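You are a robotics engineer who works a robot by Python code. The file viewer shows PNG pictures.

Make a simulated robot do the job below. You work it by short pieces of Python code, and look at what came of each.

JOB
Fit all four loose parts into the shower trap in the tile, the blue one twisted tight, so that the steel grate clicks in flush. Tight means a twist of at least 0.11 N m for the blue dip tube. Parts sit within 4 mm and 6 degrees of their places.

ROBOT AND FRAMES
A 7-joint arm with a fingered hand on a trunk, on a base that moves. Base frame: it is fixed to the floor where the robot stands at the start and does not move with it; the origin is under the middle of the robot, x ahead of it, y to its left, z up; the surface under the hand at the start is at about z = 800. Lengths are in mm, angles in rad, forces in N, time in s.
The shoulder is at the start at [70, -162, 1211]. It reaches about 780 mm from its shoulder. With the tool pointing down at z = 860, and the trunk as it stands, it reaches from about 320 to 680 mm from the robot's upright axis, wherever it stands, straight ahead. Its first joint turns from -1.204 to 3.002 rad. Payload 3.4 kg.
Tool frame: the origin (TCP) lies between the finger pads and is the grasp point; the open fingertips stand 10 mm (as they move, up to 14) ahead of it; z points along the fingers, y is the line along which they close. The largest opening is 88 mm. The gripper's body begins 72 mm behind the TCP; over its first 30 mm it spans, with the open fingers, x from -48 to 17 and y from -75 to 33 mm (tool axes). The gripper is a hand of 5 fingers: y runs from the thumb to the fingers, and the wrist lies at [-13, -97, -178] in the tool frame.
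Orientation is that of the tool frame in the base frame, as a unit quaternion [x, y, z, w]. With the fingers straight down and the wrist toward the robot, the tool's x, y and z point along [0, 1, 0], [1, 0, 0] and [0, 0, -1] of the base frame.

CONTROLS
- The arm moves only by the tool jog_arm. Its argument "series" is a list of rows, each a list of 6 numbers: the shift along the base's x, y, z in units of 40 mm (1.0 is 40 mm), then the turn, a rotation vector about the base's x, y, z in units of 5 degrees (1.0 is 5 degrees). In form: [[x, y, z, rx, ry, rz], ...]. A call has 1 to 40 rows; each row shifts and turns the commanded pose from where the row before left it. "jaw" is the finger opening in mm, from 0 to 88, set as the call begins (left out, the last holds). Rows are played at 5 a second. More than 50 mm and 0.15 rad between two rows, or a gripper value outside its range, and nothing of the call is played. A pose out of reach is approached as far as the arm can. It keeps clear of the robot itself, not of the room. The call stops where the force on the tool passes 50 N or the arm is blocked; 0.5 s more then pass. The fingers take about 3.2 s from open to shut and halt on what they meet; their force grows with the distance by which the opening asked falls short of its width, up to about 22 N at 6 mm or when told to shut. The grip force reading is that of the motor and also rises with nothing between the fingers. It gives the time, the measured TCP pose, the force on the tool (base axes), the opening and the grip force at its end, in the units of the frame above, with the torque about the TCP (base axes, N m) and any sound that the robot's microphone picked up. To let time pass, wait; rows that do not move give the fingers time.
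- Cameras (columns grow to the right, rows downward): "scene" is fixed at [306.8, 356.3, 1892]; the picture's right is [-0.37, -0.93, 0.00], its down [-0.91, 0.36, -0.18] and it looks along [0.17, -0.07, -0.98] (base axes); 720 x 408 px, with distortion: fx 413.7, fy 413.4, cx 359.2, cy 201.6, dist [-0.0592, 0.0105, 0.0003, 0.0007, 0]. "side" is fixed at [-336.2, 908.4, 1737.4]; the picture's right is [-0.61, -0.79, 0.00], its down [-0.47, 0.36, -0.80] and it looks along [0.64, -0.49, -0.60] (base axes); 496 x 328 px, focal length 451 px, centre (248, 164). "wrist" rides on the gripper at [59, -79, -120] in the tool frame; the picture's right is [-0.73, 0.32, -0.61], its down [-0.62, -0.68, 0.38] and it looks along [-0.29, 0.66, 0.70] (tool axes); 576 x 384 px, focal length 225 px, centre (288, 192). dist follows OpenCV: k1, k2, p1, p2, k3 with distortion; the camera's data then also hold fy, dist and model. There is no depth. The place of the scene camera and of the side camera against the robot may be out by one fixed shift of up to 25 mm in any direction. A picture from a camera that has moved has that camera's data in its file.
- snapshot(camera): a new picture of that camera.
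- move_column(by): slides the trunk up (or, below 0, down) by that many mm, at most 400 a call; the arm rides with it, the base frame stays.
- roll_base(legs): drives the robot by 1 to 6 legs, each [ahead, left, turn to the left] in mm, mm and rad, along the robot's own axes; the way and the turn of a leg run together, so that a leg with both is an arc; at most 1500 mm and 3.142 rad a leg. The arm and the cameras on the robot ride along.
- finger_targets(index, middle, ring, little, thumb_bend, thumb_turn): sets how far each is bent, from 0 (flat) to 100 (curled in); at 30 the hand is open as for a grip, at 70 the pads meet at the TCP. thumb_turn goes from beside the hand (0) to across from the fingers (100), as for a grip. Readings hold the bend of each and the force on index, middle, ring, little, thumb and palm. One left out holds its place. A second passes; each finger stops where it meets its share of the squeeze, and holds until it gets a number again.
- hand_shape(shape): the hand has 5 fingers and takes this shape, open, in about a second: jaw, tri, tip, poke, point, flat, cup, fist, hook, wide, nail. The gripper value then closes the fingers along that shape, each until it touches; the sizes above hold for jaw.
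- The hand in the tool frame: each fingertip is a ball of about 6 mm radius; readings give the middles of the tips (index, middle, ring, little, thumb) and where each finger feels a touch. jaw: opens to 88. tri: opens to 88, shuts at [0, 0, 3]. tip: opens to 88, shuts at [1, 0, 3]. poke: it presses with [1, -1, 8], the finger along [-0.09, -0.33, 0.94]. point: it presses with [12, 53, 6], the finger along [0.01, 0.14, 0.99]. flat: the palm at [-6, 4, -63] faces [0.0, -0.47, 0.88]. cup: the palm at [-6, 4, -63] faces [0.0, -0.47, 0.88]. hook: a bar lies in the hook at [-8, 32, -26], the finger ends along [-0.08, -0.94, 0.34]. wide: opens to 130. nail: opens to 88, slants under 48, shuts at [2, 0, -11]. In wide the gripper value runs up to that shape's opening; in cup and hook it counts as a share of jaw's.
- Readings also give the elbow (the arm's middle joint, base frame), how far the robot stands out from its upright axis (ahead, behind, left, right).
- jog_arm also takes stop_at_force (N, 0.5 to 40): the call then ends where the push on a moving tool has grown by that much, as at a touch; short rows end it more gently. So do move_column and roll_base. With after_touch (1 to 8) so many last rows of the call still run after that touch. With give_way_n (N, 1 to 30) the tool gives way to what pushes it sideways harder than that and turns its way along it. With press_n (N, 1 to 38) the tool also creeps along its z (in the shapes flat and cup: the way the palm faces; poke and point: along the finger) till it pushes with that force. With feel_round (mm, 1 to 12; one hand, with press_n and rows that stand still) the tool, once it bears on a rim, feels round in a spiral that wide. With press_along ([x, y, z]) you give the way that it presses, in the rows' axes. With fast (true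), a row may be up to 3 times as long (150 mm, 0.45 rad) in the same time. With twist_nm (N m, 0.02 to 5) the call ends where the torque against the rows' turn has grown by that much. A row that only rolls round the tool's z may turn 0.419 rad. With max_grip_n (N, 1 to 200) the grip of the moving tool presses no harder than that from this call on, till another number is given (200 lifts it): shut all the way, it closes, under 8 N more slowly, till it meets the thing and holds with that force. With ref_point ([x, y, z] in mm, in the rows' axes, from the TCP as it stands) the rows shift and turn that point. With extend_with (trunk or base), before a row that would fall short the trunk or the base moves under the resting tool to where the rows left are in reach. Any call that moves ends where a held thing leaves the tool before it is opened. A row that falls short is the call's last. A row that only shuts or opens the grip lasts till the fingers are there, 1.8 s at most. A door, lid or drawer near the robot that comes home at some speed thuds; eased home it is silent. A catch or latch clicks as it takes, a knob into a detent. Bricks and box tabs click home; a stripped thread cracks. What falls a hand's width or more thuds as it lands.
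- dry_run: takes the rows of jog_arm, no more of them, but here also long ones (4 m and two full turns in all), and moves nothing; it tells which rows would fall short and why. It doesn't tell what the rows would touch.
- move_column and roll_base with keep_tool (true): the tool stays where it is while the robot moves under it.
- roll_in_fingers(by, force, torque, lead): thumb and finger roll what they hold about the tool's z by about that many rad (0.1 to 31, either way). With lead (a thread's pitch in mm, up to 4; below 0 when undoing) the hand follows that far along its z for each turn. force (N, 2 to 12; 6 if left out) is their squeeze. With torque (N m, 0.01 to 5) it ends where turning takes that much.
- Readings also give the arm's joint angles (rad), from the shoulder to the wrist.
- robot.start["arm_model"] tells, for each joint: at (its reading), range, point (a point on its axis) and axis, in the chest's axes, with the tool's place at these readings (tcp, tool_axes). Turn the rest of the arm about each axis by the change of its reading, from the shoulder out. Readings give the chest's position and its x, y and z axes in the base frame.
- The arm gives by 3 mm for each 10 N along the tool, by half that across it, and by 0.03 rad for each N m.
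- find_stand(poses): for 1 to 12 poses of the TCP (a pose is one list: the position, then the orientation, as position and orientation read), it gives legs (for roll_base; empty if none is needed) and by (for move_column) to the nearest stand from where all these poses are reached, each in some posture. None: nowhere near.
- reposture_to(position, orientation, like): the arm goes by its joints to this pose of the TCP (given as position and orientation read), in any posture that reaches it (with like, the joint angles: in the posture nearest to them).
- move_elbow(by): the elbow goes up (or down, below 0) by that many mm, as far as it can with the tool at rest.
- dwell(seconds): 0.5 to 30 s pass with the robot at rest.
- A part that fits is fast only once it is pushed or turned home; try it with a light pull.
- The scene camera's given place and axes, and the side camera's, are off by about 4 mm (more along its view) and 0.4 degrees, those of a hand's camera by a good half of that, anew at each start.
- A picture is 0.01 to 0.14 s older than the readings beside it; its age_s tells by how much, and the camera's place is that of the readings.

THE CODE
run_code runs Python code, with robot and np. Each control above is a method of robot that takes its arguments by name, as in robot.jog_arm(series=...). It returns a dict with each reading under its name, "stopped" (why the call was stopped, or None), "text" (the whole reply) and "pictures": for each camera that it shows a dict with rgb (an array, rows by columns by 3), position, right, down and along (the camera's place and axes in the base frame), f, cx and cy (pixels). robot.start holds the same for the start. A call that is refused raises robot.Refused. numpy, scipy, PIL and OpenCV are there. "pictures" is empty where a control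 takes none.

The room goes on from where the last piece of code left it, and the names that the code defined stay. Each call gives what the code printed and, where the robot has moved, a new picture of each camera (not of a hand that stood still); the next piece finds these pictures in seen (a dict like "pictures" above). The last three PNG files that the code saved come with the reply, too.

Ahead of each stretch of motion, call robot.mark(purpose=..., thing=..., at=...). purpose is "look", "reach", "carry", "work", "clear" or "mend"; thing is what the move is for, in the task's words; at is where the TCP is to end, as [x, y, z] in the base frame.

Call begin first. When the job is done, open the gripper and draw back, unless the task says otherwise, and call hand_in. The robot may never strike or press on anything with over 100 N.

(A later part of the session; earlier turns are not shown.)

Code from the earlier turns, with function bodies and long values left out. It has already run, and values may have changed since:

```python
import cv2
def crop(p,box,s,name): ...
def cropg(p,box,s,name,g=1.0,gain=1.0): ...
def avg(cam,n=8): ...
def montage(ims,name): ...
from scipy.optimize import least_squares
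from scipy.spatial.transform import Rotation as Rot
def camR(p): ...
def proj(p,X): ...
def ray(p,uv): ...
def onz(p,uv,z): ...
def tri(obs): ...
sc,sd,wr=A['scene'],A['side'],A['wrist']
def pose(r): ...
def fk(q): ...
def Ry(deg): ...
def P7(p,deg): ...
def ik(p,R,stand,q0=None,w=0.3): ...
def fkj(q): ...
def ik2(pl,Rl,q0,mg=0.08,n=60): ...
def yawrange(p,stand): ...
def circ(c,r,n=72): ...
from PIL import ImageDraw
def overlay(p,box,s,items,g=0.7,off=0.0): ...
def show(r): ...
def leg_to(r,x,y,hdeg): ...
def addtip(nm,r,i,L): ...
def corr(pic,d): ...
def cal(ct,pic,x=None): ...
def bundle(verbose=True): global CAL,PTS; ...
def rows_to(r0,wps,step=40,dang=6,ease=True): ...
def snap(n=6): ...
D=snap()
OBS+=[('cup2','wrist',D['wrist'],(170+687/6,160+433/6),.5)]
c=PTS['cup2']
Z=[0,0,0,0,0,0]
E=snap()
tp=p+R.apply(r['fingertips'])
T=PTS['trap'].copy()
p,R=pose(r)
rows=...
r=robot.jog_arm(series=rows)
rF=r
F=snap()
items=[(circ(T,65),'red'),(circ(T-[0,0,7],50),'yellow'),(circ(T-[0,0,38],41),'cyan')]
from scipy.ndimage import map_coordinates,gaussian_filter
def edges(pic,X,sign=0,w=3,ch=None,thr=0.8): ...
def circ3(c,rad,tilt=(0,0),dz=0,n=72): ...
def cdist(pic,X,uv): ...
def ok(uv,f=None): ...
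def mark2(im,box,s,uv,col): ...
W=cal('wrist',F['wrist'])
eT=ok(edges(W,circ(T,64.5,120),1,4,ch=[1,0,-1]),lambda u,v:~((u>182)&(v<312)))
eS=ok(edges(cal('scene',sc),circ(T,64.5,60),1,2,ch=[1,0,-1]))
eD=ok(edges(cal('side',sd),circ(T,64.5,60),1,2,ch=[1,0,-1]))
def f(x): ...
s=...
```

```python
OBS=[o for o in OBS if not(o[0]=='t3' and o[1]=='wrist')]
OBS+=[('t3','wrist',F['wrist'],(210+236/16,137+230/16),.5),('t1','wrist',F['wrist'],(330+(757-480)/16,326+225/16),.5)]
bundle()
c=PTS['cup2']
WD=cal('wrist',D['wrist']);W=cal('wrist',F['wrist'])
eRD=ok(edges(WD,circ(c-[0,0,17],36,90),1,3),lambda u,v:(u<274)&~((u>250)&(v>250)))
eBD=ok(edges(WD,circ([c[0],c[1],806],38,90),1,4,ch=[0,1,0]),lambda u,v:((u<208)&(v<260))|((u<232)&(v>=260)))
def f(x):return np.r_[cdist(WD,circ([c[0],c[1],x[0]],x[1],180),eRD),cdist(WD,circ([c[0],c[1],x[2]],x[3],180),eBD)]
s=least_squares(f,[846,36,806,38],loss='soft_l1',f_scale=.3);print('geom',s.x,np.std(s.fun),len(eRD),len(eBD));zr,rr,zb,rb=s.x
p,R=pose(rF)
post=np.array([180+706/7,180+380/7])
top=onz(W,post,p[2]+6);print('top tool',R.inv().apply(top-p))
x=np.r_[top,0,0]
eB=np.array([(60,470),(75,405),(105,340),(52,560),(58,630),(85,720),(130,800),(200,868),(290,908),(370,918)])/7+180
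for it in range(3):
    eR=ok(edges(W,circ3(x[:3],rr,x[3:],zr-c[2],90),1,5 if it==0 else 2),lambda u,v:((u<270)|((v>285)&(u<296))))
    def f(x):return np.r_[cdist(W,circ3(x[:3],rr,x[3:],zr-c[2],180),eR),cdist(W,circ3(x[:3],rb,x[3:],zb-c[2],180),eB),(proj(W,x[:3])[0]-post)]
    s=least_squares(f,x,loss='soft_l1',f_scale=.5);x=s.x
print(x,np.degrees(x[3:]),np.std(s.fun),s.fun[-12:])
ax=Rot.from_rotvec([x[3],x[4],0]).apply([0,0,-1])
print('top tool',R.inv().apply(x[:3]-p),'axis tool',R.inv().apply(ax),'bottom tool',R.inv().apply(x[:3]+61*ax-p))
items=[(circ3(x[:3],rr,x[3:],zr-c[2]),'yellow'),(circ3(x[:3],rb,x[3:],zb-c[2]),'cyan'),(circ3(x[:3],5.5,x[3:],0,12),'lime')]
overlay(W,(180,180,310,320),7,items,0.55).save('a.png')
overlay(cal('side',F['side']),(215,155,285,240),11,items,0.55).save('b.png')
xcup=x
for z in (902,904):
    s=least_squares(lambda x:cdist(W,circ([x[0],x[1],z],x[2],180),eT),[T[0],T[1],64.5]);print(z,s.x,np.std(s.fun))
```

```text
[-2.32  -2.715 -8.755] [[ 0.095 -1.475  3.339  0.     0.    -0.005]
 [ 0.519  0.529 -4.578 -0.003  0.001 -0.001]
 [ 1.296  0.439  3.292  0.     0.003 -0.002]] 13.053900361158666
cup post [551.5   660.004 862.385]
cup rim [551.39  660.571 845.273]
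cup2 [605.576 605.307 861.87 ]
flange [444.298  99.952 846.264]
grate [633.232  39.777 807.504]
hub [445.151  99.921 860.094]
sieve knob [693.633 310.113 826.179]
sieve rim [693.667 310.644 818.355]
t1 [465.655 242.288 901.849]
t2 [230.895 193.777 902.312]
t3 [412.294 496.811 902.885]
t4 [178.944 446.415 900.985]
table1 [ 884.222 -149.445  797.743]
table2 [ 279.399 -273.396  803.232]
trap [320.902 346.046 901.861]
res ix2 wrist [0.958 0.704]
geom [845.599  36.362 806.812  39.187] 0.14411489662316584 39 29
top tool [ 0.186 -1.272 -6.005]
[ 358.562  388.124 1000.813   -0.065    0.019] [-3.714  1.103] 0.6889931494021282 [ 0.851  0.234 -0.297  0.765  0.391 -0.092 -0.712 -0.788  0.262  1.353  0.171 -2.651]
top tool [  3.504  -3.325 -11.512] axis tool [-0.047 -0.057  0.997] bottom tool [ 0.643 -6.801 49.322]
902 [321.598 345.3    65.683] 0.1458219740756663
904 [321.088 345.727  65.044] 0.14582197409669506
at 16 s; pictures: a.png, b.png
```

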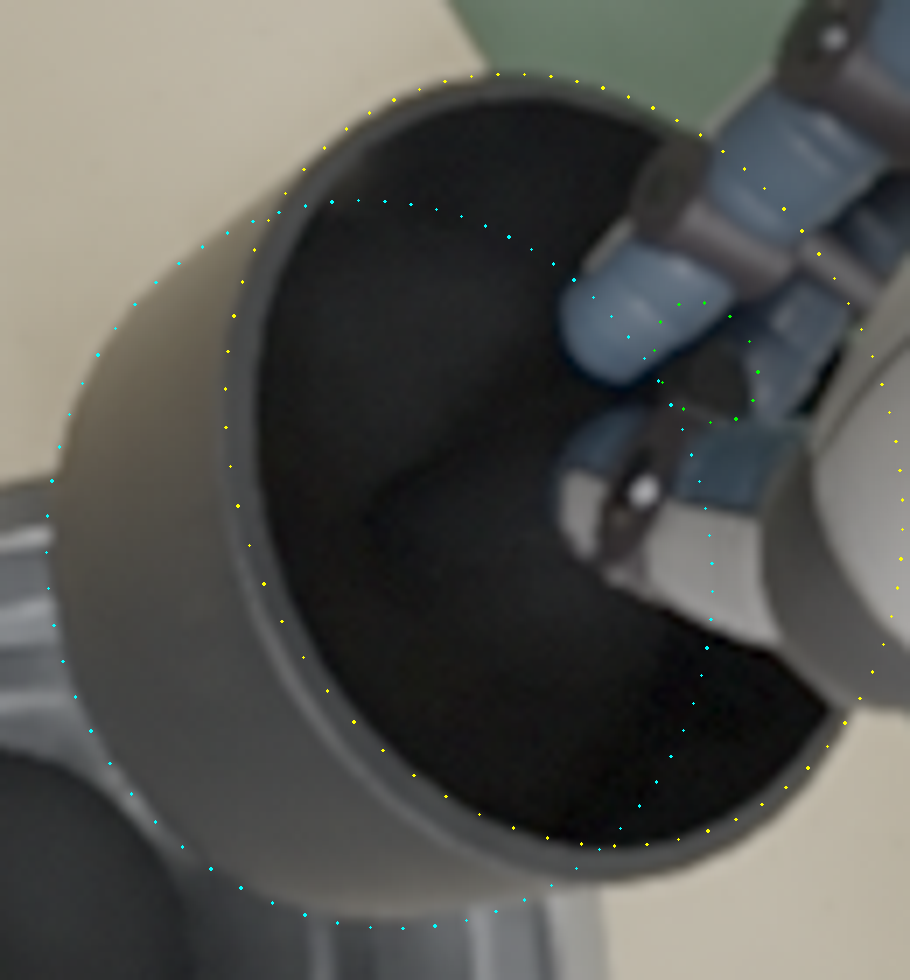

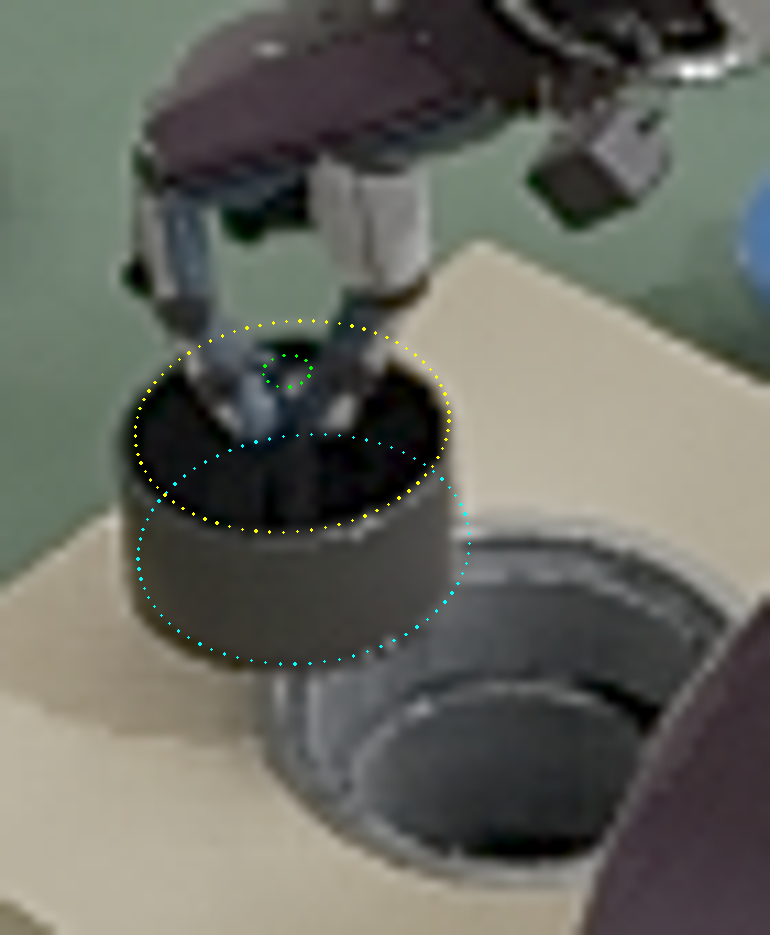

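```python
eR=np.array([(520,98),(440,113),(380,146),(320,205),(280,285),(259,390),(268,520),(305,640),(370,742),(450,810),(530,840),(610,848),(700,826),(770,778),(822,715),(600,108),(655,135)])/7+180
x=np.r_[top,0,0]
WL=dict(W);WL['rgb']=np.log(W['rgb']+3)*40
for it in range(3):
    if it: eR=ok(edges(WL,circ3(x[:3],rr,x[3:],zr-c[2],90),1,1.5),lambda u,v:((u<270)|((v>285)&(u<296))))
    def f(x):return np.r_[cdist(W,circ3(x[:3],rr,x[3:],zr-c[2],180),eR),cdist(W,circ3(x[:3],rb,x[3:],zb-c[2],180),eB),(proj(W,x[:3])[0]-post)]
    s=least_squares(f,x,loss='soft_l1',f_scale=.5);x=s.x
print(x,np.degrees(x[3:]),np.std(s.fun),s.fun[-12:])
ax=Rot.from_rotvec([x[3],x[4],0]).apply([0,0,-1])
topT=R.inv().apply(x[:3]-p);axT=R.inv().apply(ax)
print('top tool',topT,'axis tool',axT,'bottom tool',topT+61*axT)
items=[(circ3(x[:3],rr,x[3:],zr-c[2]),'yellow'),(circ3(x[:3],rb,x[3:],zb-c[2]),'cyan'),(circ3(x[:3],5.5,x[3:],0,12),'lime')]
montage([overlay(W,(180,180,310,320),6,items,0.55),overlay(cal('side',F['side']),(215,155,285,240),10,items,0.55)],'a.png')
T=np.array([321.2,345.6,903.5])
items=[(circ(T,65),'red'),(circ(T,58),'orange'),(circ(T-[0,0,7],50),'yellow'),(circ(T-[0,0,38],41.5),'cyan'),(circ(T-[0,0,88],41.5),'magenta')]
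overlay(W,(70,225,290,384),6,items,0.5).save('b.png')
```

```text
[363.117 385.469 994.03   -0.006   0.078] [-0.335  4.452] 0.34118683858877713 [ 0.755  0.213 -0.239  0.616  0.225 -0.251 -0.9   -1.143 -0.549 -0.142  0.624  1.633]
top tool [-1.299 -1.113 -4.741] axis tool [ 0.035 -0.072  0.997] bottom tool [ 0.821 -5.479 56.066]
at 16 s; pictures: a.png, b.png
```

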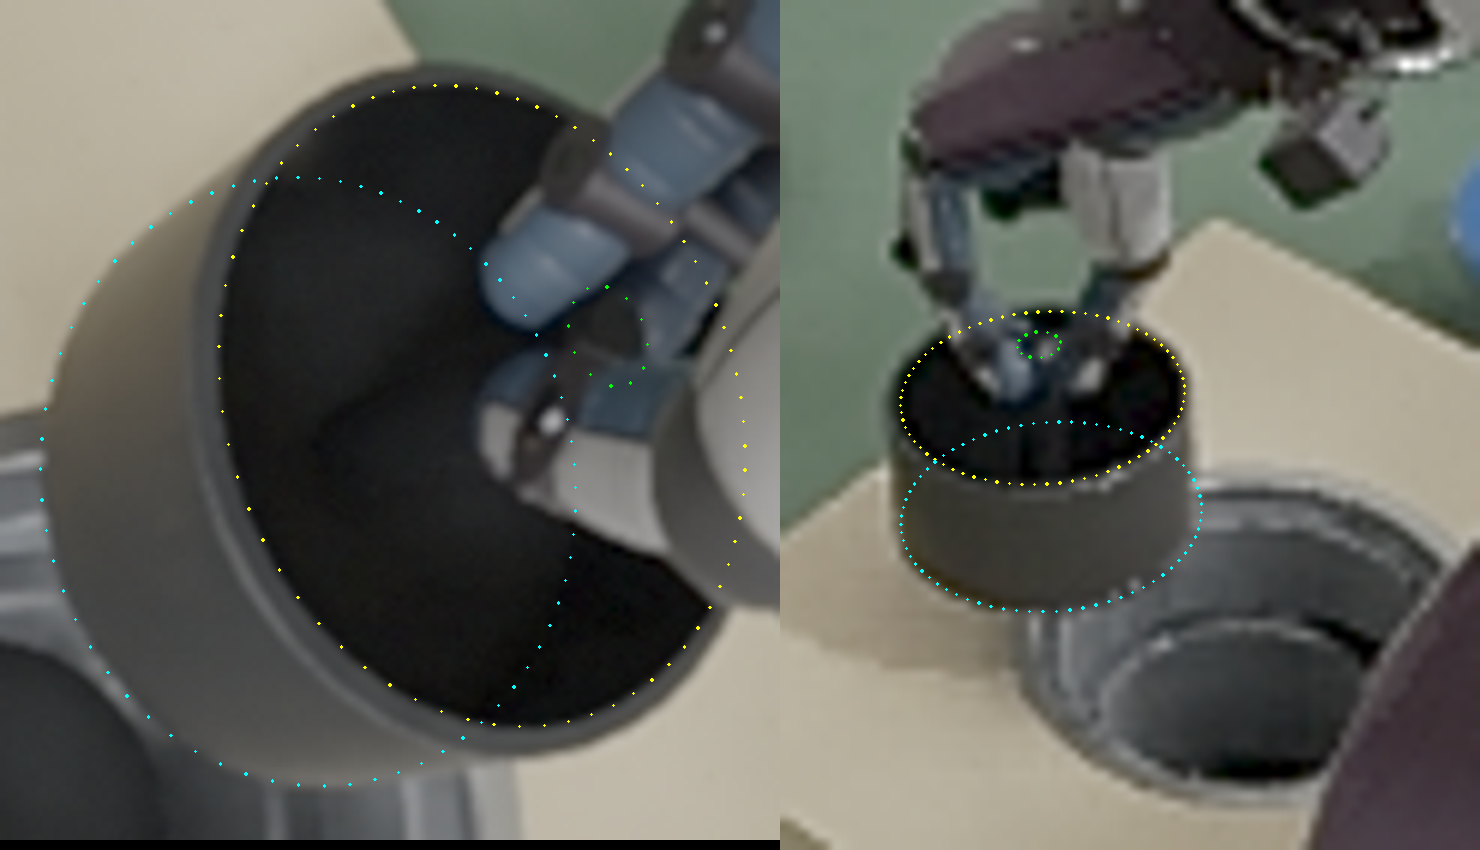

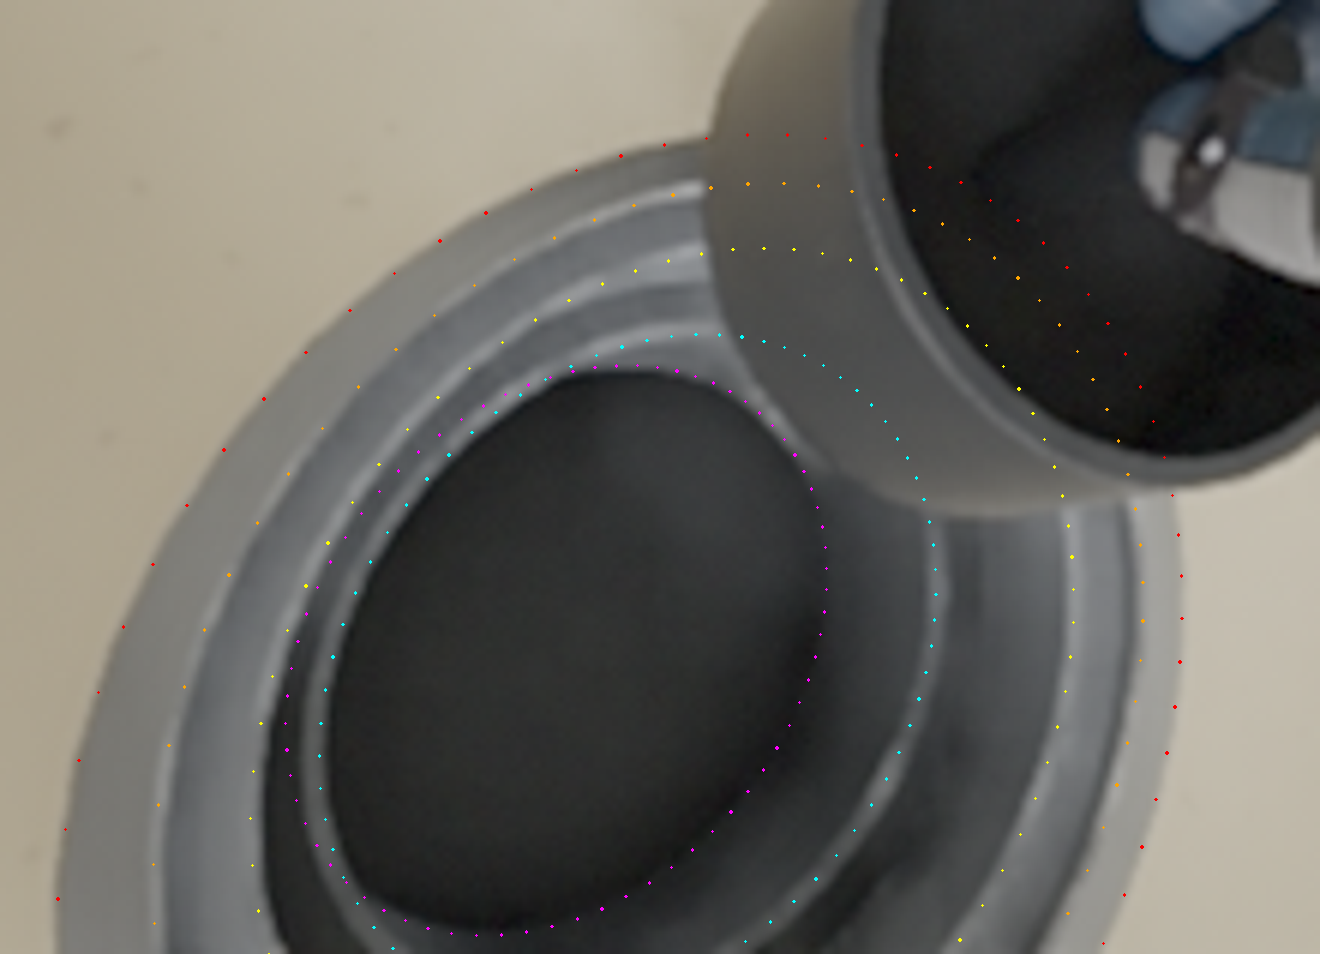

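```python
SD=cal('side',F['side'])
def hull_edge(pic,Xs):
    P=np.concatenate([proj(pic,X) for X in Xs]).astype(np.float32);H=cv2.convexHull(P)[:,0].astype(float);return np.r_[H,H[:1]]
def pdist(P,uv):
    a=P[:-1];d=P[1:]-a
    t=np.clip(((uv[:,None]-a)*d).sum(2)/((d*d).sum(1)+1e-12),0,1);e=uv[:,None]-(a+t[...,None]*d)
    i=np.argmin((e*e).sum(2),1);ee=e[np.arange(len(uv)),i];dd=d[i]
    return (ee[:,0]*dd[:,1]-ee[:,1]*dd[:,0])/np.linalg.norm(dd,axis=1)
from scipy.spatial import ConvexHull
def hull(pic,Xs):
    P=np.concatenate([proj(pic,X) for X in Xs]);H=P[ConvexHull(P).vertices];return np.r_[H,H[:1]]
g=SD['rgb'].mean(2)
for v in range(196,212): print(v,np.round(g[v,222:233]).astype(int),np.round(g[v,251:260]).astype(int))
sF=np.array([(60,470),(75,405),(105,340),(150,285),(220,230),(300,170),(400,95),(510,72),(620,88),(52,560),(58,630),(85,720),(130,800),(200,868),(290,908),(370,918),(450,908),(530,892),(620,882),(720,853),(800,785)])/7+180
sDp=np.array([(153,560),(158,480),(185,400),(235,335),(290,290),(165,650),(200,730),(260,800),(330,838),(400,849),(450,175),(520,160),(600,170),(640,828)])/6+[170,160]
sS=np.array([(118,490),(122,540),(128,580),(150,620),(200,655),(250,668),(456,440),(455,480),(453,510)])/11+[215,155]
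def f(y):
    x=y[:5];cc=y[5:8];h1,r1,r2,h2,r3=y[8:13]
    return np.r_[cdist(W,circ3(x[:3],r1,x[3:],h1,180),eR),pdist(hull(W,[circ3(x[:3],r2,x[3:],h1,180),circ3(x[:3],r3,x[3:],h2,180)]),sF),.3*(proj(W,x[:3])[0]-post),
      cdist(WD,circ3(cc,r1,(0,0),h1,180),eRD),pdist(hull(WD,[circ3(cc,r2,(0,0),h1,180),circ3(cc,r3,(0,0),h2,180)]),np.r_[sDp,eBD]),proj(WD,cc)[0]-(170+687/6,160+433/6),(cc-c)/1.,
      2*pdist(hull(SD,[circ3(x[:3],r2,x[3:],h1,180),circ3(x[:3],r3,x[3:],h2,180)])+y[13:15],sS),y[13:15]]
s=least_squares(f,np.r_[x,c,-16,36.3,39,-55,39,0,0],loss='soft_l1',f_scale=.5,diff_step=None);print(s.x,np.std(s.fun));x=s.x[:5]
ax=Rot.from_rotvec([x[3],x[4],0]).apply([0,0,-1])
topT=R.inv().apply(x[:3]-p);axT=R.inv().apply(ax)
print('top tool',topT,'axis tool',axT,'bottom tool',topT+61*axT,s.fun[-11:])
```

```text
196 [54 55 59 39 10  0  2  2  1  2  2] [  0   1   0   0  37 119 138 132 132]
197 [54 55 58 41 21  0  0  3  2  2  2] [  0   0   0  20  46 109 139 134 134]
198 [54 55 58 46 19  6  0  2  1  2  2] [  0   0  15  43  37 112 144 137 134]
199 [52 52 55 51 16 28  4  0  1  2  2] [  0  20  46  43  34  91 145 137 135]
200 [52 51 50 56 22 15 24  7  0  0  1] [ 22  56  29  28  35  91 150 140 139]
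201 [47 43 50 96 26 10 13 15 13  2  0] [ 30  27  26  29  36  92 148 131 119]
202 [ 46  83 128 145  38  14  14  16  17  20  15] [ 24  25  26  30  34  69 102  98 101]
203 [ 98 120 100 119  33  14  12  15  13  14  16] [ 25  26  27  28  40 112 141 120  84]
204 [106 103  98 118  36  16  14  14  13  14  13] [24 26 28 30 35 56 32 28 21]
205 [ 98  98  96 110  41  16  15  14  13  14  13] [24 26 27 29 37 63 55 58 54]
206 [ 98  99  99 108  60  20  17  15  13  13  13] [24 26 26 29 35 60 62 66 65]
207 [ 98 100 101 109  52  20  18  16  14  14  13] [24 25 26 28 35 67 75 79 74]
208 [ 93  96  95 103  70  23  18  17  14  14  13] [22 24 25 27 34 42 40 38 35]
209 [95 95 94 98 88 26 18 17 16 14 14] [22 22 24 27 45 44 40 40 36]
210 [ 94  92  92  96 104  31  15  18  16  15  14] [22 21 24 38 46 44 41 38 35]
211 [94 93 92 92 89 74 19 12 15 16 14] [22 24 35 40 44 41 39 38 34]
[363.119 385.408 994.099  -0.002   0.075 605.639 605.297 861.837 -16.314  36.368  39.041 -55.107  39.253  -0.433  -0.323] 0.30302500746630895
top tool [-1.35  -1.146 -4.811] axis tool [ 0.037 -0.067  0.997] bottom tool [ 0.884 -5.224 56.012] [ 0.375  0.412 -0.052 -0.47  -0.041  0.095  0.661  0.11  -0.531 -0.433 -0.323]
at 16 s; pictures: none, as the robot has not moved
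```

```python
def level(yaw,axT):
    R=Ry(yaw);a=R.apply(axT/np.linalg.norm(axT));v=np.cross(a,[0,0,-1])
    return Rot.from_rotvec(v*np.arcsin(np.linalg.norm(v))/(np.linalg.norm(v)+1e-12))*R
axT=np.array([0.033,-0.061,0.998]);topT=np.array([-1.2,-1.2,-4.8])
R1=level(37,axT)
def tcp_for(ztop,R1,topT):return np.array([T[0],T[1],ztop])-R1.apply(topT)
rows=rows_to(r,[(tcp_for(985,R1,topT),R1,18),(tcp_for(937,R1,topT),R1,12)])
print(robot.dry_run(series=rows+[[0,0,-.8,0,0,0]]*2)['text'].split('\n')[0])
r=robot.jog_arm(series=rows);show(r)
rG=r;G=snap()
W=cal('wrist',G['wrist']);p,R=pose(r)
tp=p+R.apply(topT);a=R.apply(axT);tl=(a[1],-a[0])
print(tp,tp+61*a)
def trapitems():return [(circ(T,65),'red'),(circ(T,58),'orange'),(circ(T-[0,0,7],50),'yellow'),(circ(T-[0,0,38],41),'magenta')]
items=trapitems()+[(circ3(tp,36.4,tl,-16.3),'lime'),(circ3(tp,39.2,tl,-55),'cyan')]
overlay(W,(120,140,340,370),5,items,0.5).save('a.png')
cropg(W,(120,140,340,370),5,'b.png',0.5)
```

```text
every row is in reach
stopped : None
t : 17.8
position : [322.4, 344.0, 931.1]
wrist_force : [0.3, 0.2, -0.6]
moment : [0.0, 0.04, 0.0]
finger_gap : 5.1
gripper_force : 10.0
bend : [70.0, 69.0, 100.0, 100.0, 66.0, 100.0]
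finger forces : [3.7, 8.8, 0.0, 0.0, 8.6, 0.1]
fingertips : [[8.2, 4.8, 3.5], [-6.5, 6.7, 2.7], [-21.1, -3.4, -55.3], [-32.0, -4.8, -59.3], [0.9, -10.0, 2.4]]
joint angles : [1.316, 1.758, -1.824, 2.363, -2.379, 0.572, -2.494]
robot x, y, heading : [-102.2, 521.4, 0.326]
chest position : [-101.0, 520.9, 1209.9]
ypr [37.332 -3.528 -1.705]
touch : [[2.6, 3.9, 2.9], [-5.0, 4.3, 3.7], None, None, [-0.5, -6.7, 1.8]]
joints allow a turn about the tool's z of : [0.524, -0.175]
[321.852 342.253 935.851] [321.758 342.433 874.826]
at 18 s; pictures: scene, wrist, side, a.png, b.png
```

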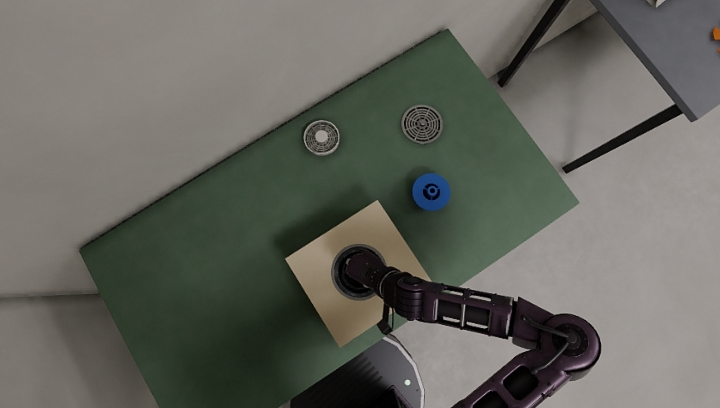

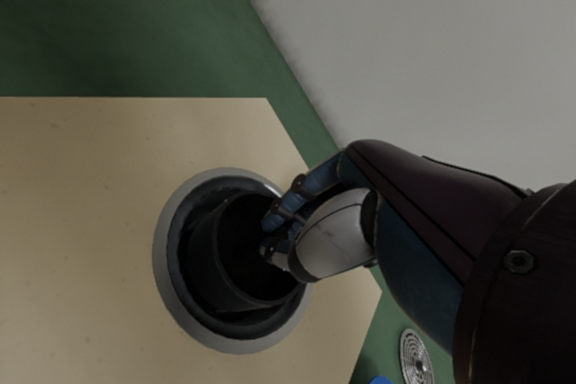

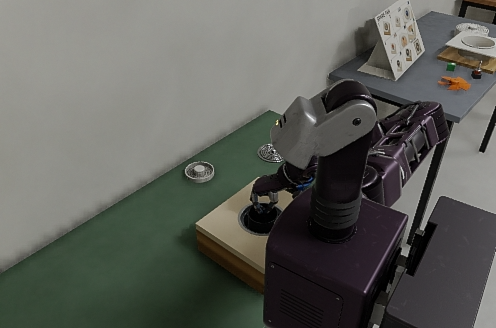

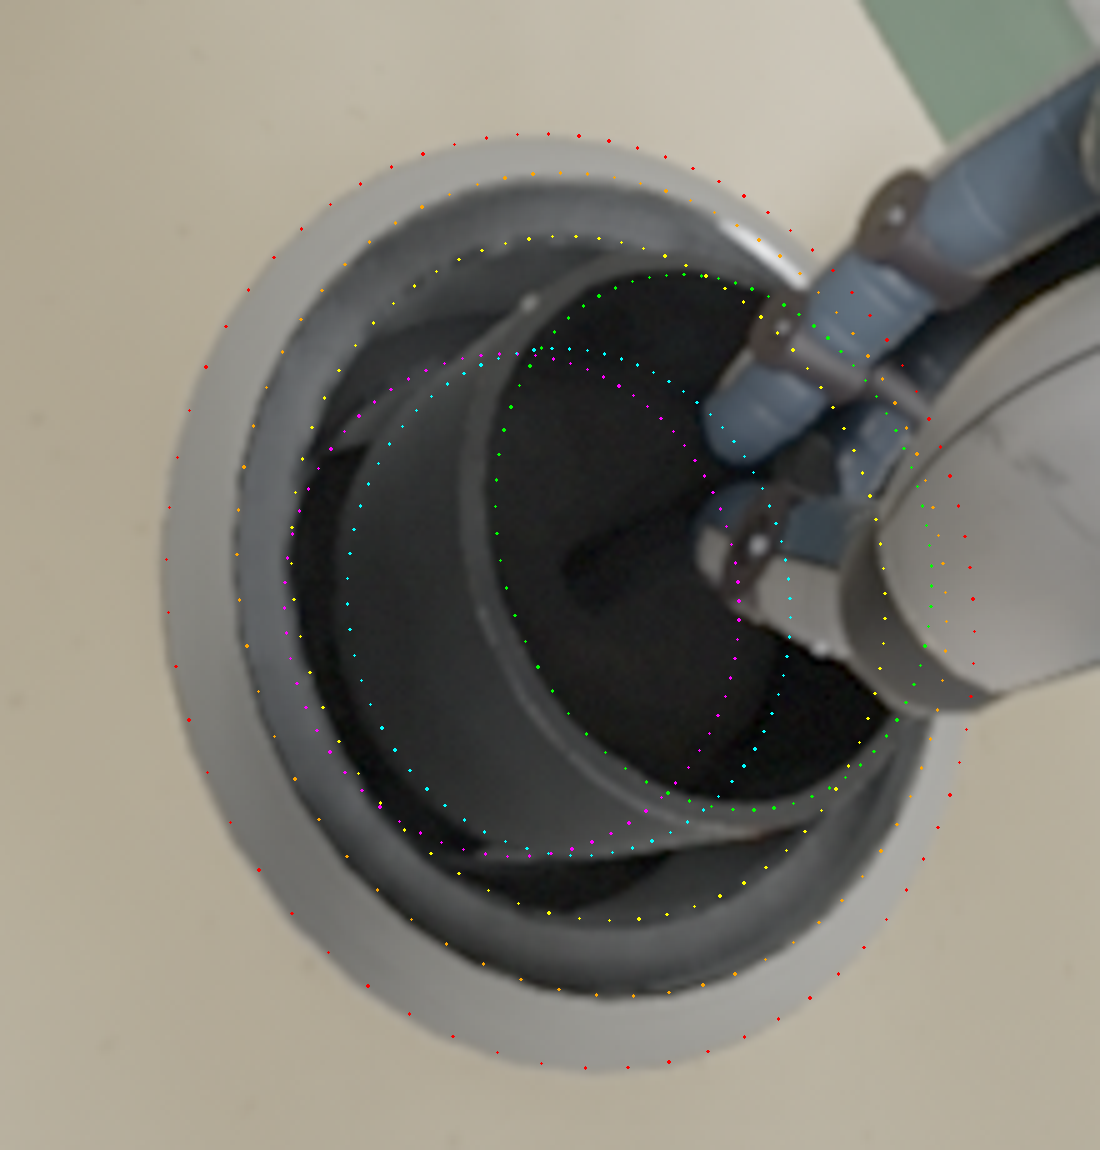

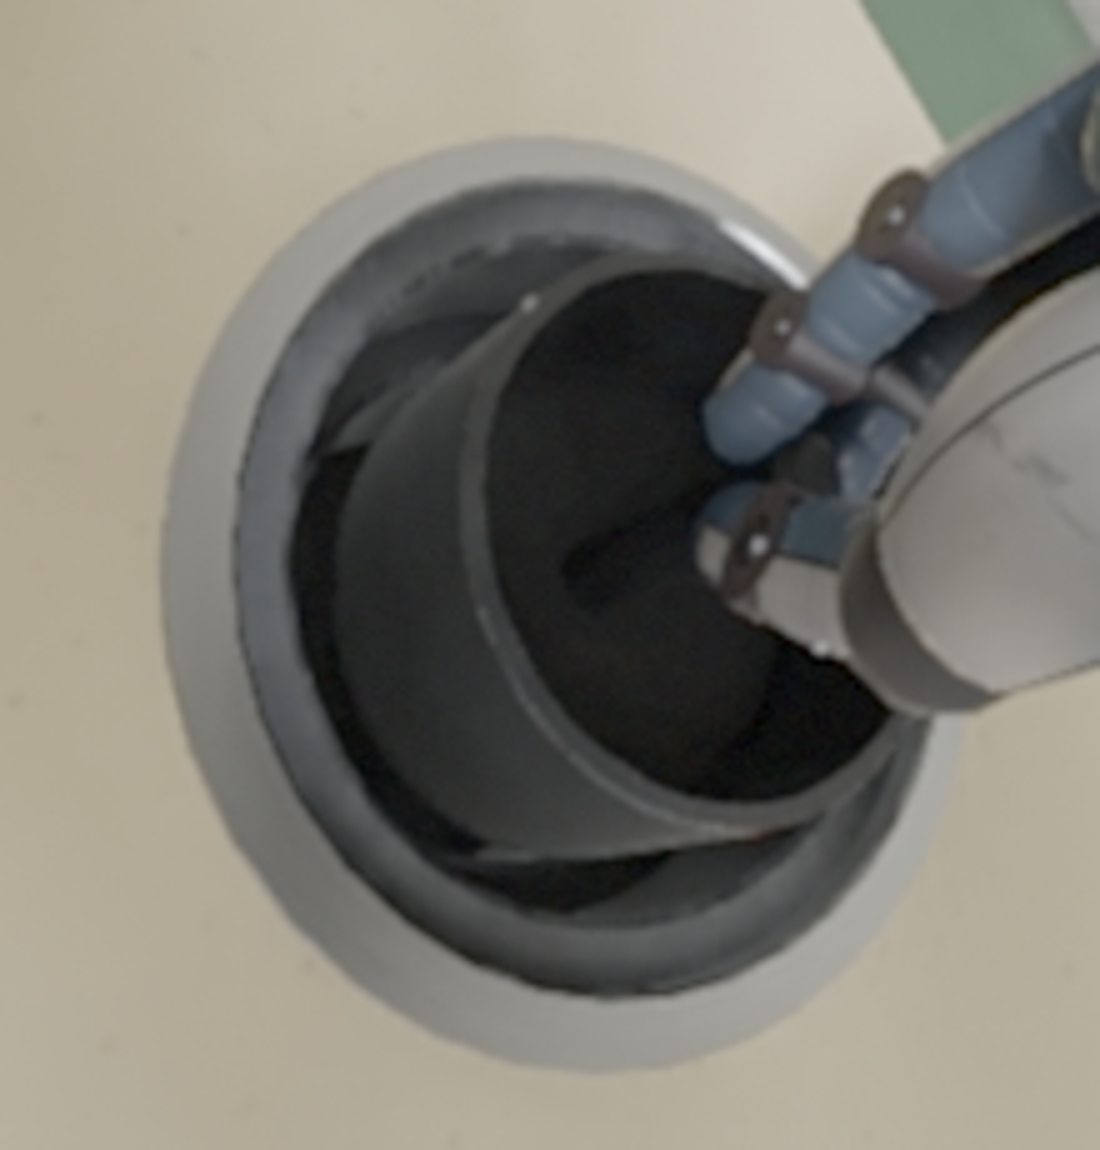

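```python
p,R=pose(r)
rows=rows_to(r,[(p+[-0.2,1.6,-4],R,5),(p+[-0.2,1.6,-66],R,5)])
r=robot.jog_arm(series=rows,stop_at_force=3);show(r)
rH=r;H=snap()
W=cal('wrist',H['wrist']);p,R=pose(r)
tp=p+R.apply(topT);a=R.apply(axT);tl=(a[1],-a[0])
print(tp,tp+61*a)
items=trapitems()+[(circ3(tp,36.4,tl,-16.3),'lime')]
overlay(W,(130,100,400,370),4,items,0.5).save('a.png')
cropg(W,(130,100,400,370),4,'b.png',0.5)
```

```text
stopped : stopped in row 14: the force on the tool changed by as much as was asked; the commanded pose now lies on the row's line, as far along as the tool got
t : 21.4
position : [323.2, 345.8, 867.6]
wrist_force : [-1.1, -2.2, 1.1]
moment : [0.0, 0.02, -0.02]
finger_gap : 4.5
gripper_force : 12.2
bend : [71.0, 70.0, 100.0, 100.0, 66.0, 100.0]
finger forces : [6.5, 10.3, 0.1, 0.0, 10.3, 0.1]
fingertips : [[8.4, 4.2, 3.0], [-10.7, 5.3, 3.4], [-21.1, -3.4, -55.3], [-32.0, -4.8, -59.3], [1.8, -7.5, 1.6]]
joint angles : [1.274, 1.621, -2.026, 2.241, -2.836, 0.464, -2.11]
robot x, y, heading : [-102.2, 521.3, 0.326]
chest position : [-101.2, 519.3, 1208.9]
ypr [37.332 -3.528 -1.705]
touch : [[3.8, 3.1, 2.6], [-6.4, 3.9, 3.8], None, None, [0.3, -4.4, 2.4]]
joints allow a turn about the tool's z of : [0.0, 0.0]
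stopped in row 14 : the force on the tool changed by as much as was asked; the commanded pose now lies on the row's line, as far along as the tool got
[322.652 344.053 872.351] [322.558 344.233 811.326]
at 21 s; pictures: scene, wrist, side, a.png, b.png
```

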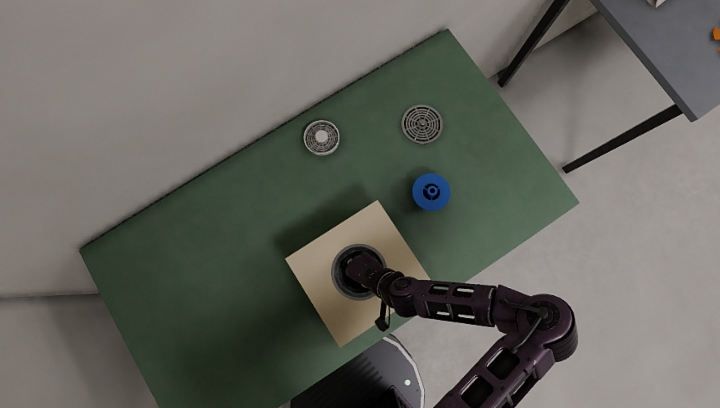

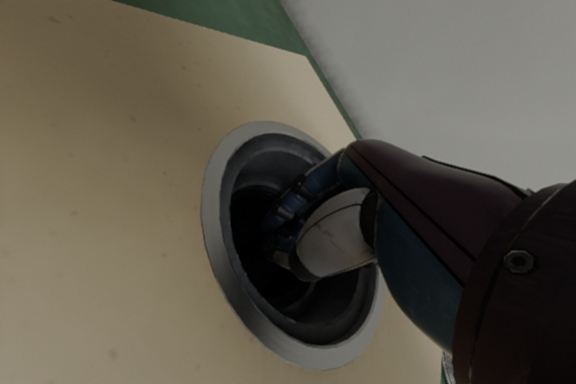

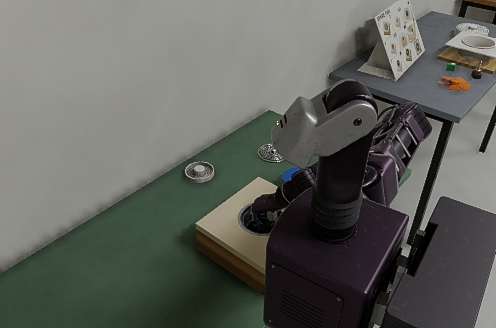

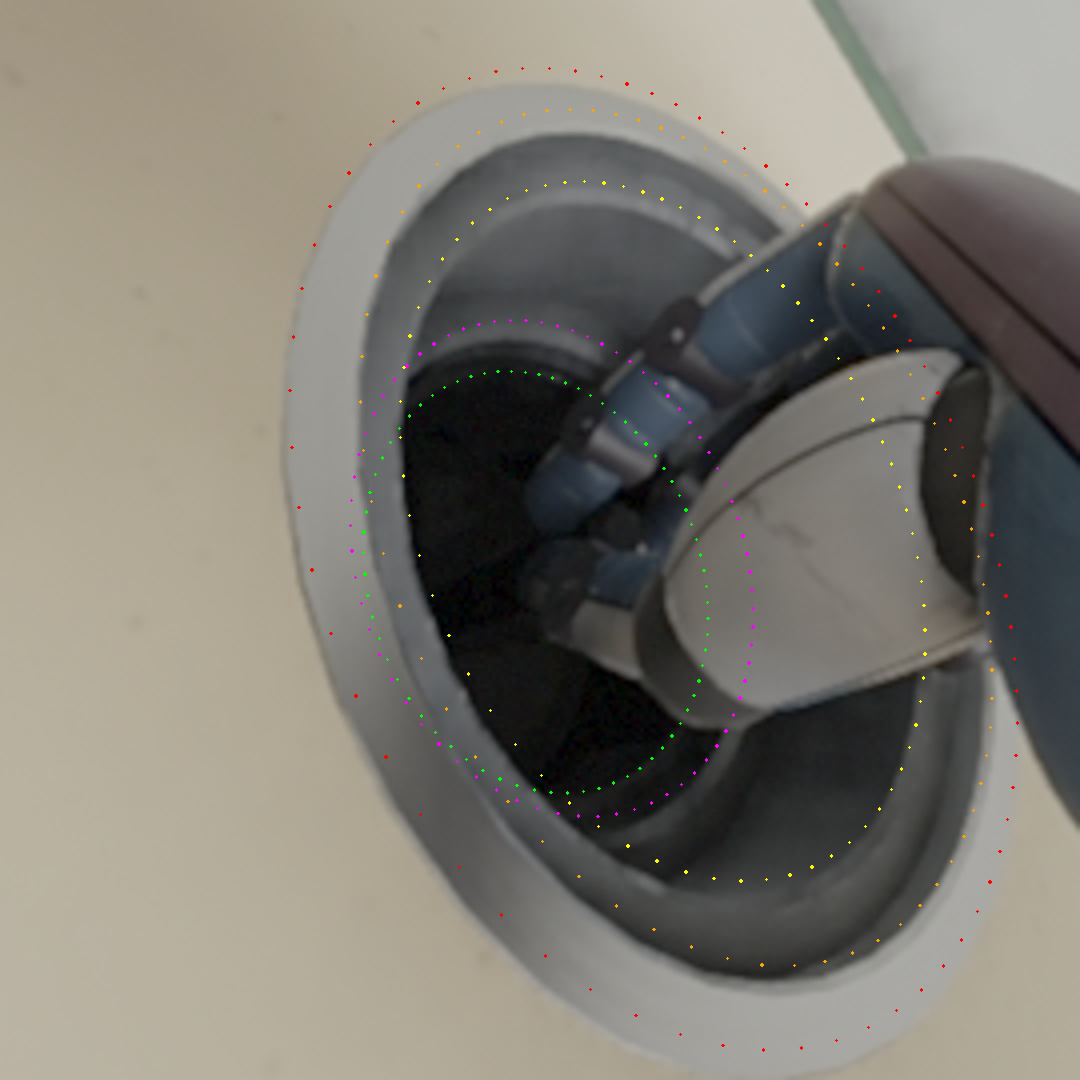

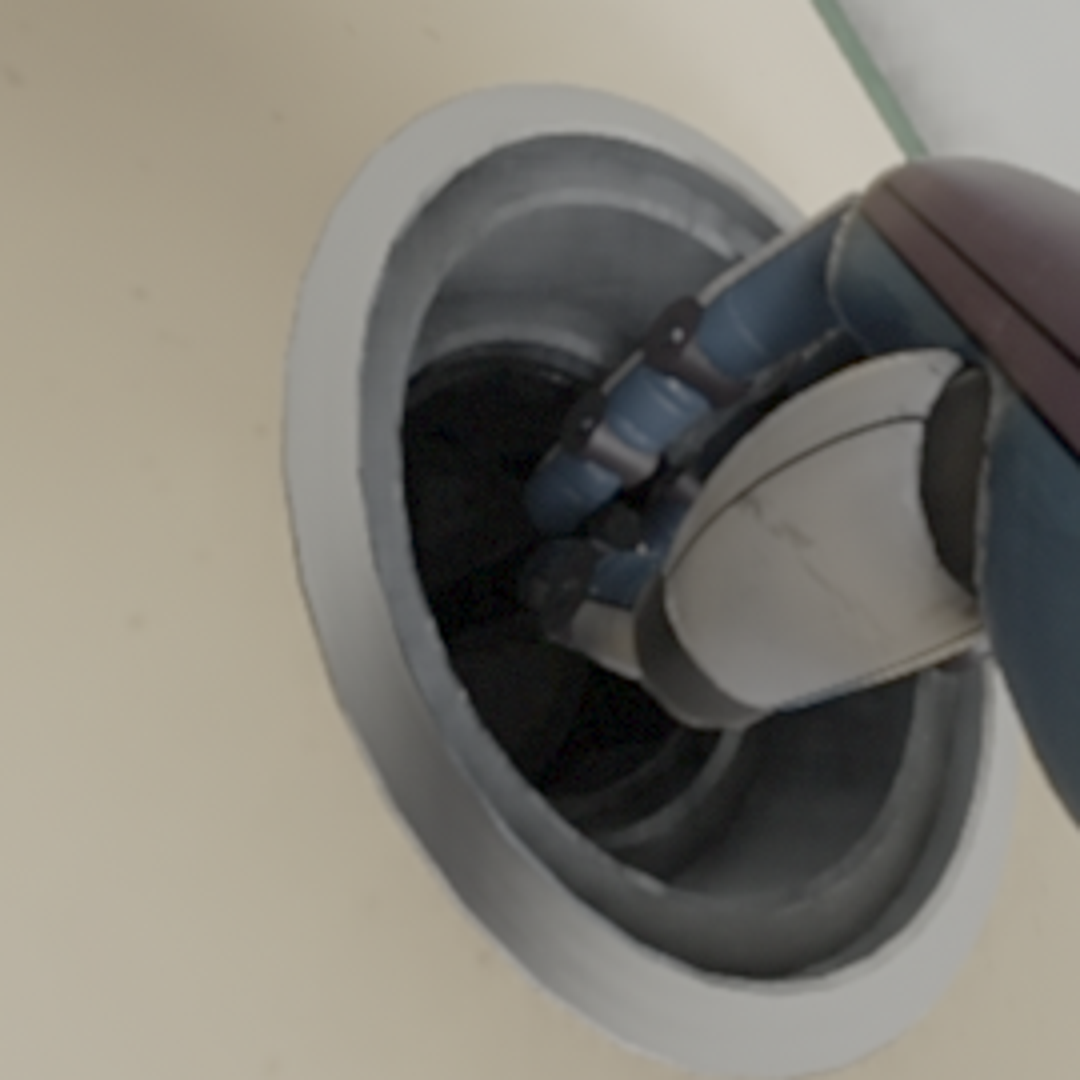

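```python
p,R=pose(r)
q1=np.array([T[0]+18,T[1]-32,985])
robot.mark(purpose='clear',thing='black cup',at=q1.tolist())
rows=[Z,Z,Z]+rows_to(r,[(p+[-1,-1,15],R,8),(p+[-1,-1,55],R,20),(q1,Ry(33),25)])
print(robot.dry_run(series=rows)['text'].split('\n')[0])
r=robot.jog_arm(series=[Z],jaw=26);show(r)
r=robot.jog_arm(series=rows[3:]);show(r)
rI=r;I=snap(12)
W=cal('wrist',I['wrist']);p,R=pose(r)
items=trapitems()+[(circ([T[0],T[1],856],36.4),'lime'),(circ([T[0],T[1],872.3],5.5,12),'lime')]
overlay(W,(100,145,290,325),6,items,0.5).save('a.png')
cropg(W,(100,145,290,325),6,'b.png',0.5)
```

```text
every row is in reach
stopped : None
t : 22.6
position : [323.3, 346.4, 867.9]
wrist_force : [0.1, 0.9, -0.1]
moment : [-0.03, -0.02, -0.03]
finger_gap : 28.0
gripper_force : 0.0
bend : [58.0, 58.0, 95.0, 97.0, 56.0, 100.0]
finger forces : [0.1, 0.0, 0.0, 0.0, 0.1, 0.1]
fingertips : [[7.8, 19.0, 3.5], [-7.0, 19.2, 3.5], [-21.1, -6.3, -46.9], [-30.9, -5.8, -53.1], [0.1, -19.6, 1.5]]
joint angles : [1.274, 1.623, -2.023, 2.241, -2.829, 0.463, -2.117]
robot x, y, heading : [-102.2, 521.4, 0.326]
chest position : [-100.3, 522.2, 1209.7]
ypr [37.332 -3.528 -1.705]
mean force : [-0.49, -0.74, 0.02]
joints allow a turn about the tool's z of : [0.0, 0.0]
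stopped : None
t : 24.5
position : [340.1, 314.4, 985.4]
wrist_force : [0.3, -0.6, 0.9]
moment : [-0.01, -0.03, 0.01]
finger_gap : 27.9
gripper_force : 0.0
bend : [58.0, 58.0, 95.0, 96.0, 56.0, 100.0]
finger forces : [0.0, 0.0, 0.0, 0.1, 0.1, 0.1]
fingertips : [[7.8, 19.0, 3.5], [-7.0, 19.2, 3.5], [-21.1, -6.3, -46.9], [-31.0, -6.4, -51.3], [0.1, -19.6, 1.5]]
joint angles : [1.264, 1.827, -1.511, 2.311, -1.915, 0.728, -2.761]
robot x, y, heading : [-102.2, 521.4, 0.326]
chest position : [-100.5, 522.1, 1209.7]
ypr [32.77  -0.165 -0.302]
joints allow a turn about the tool's z of : [0.873, 0.0]
at 25 s; pictures: scene, wrist, side, a.png, b.png
```

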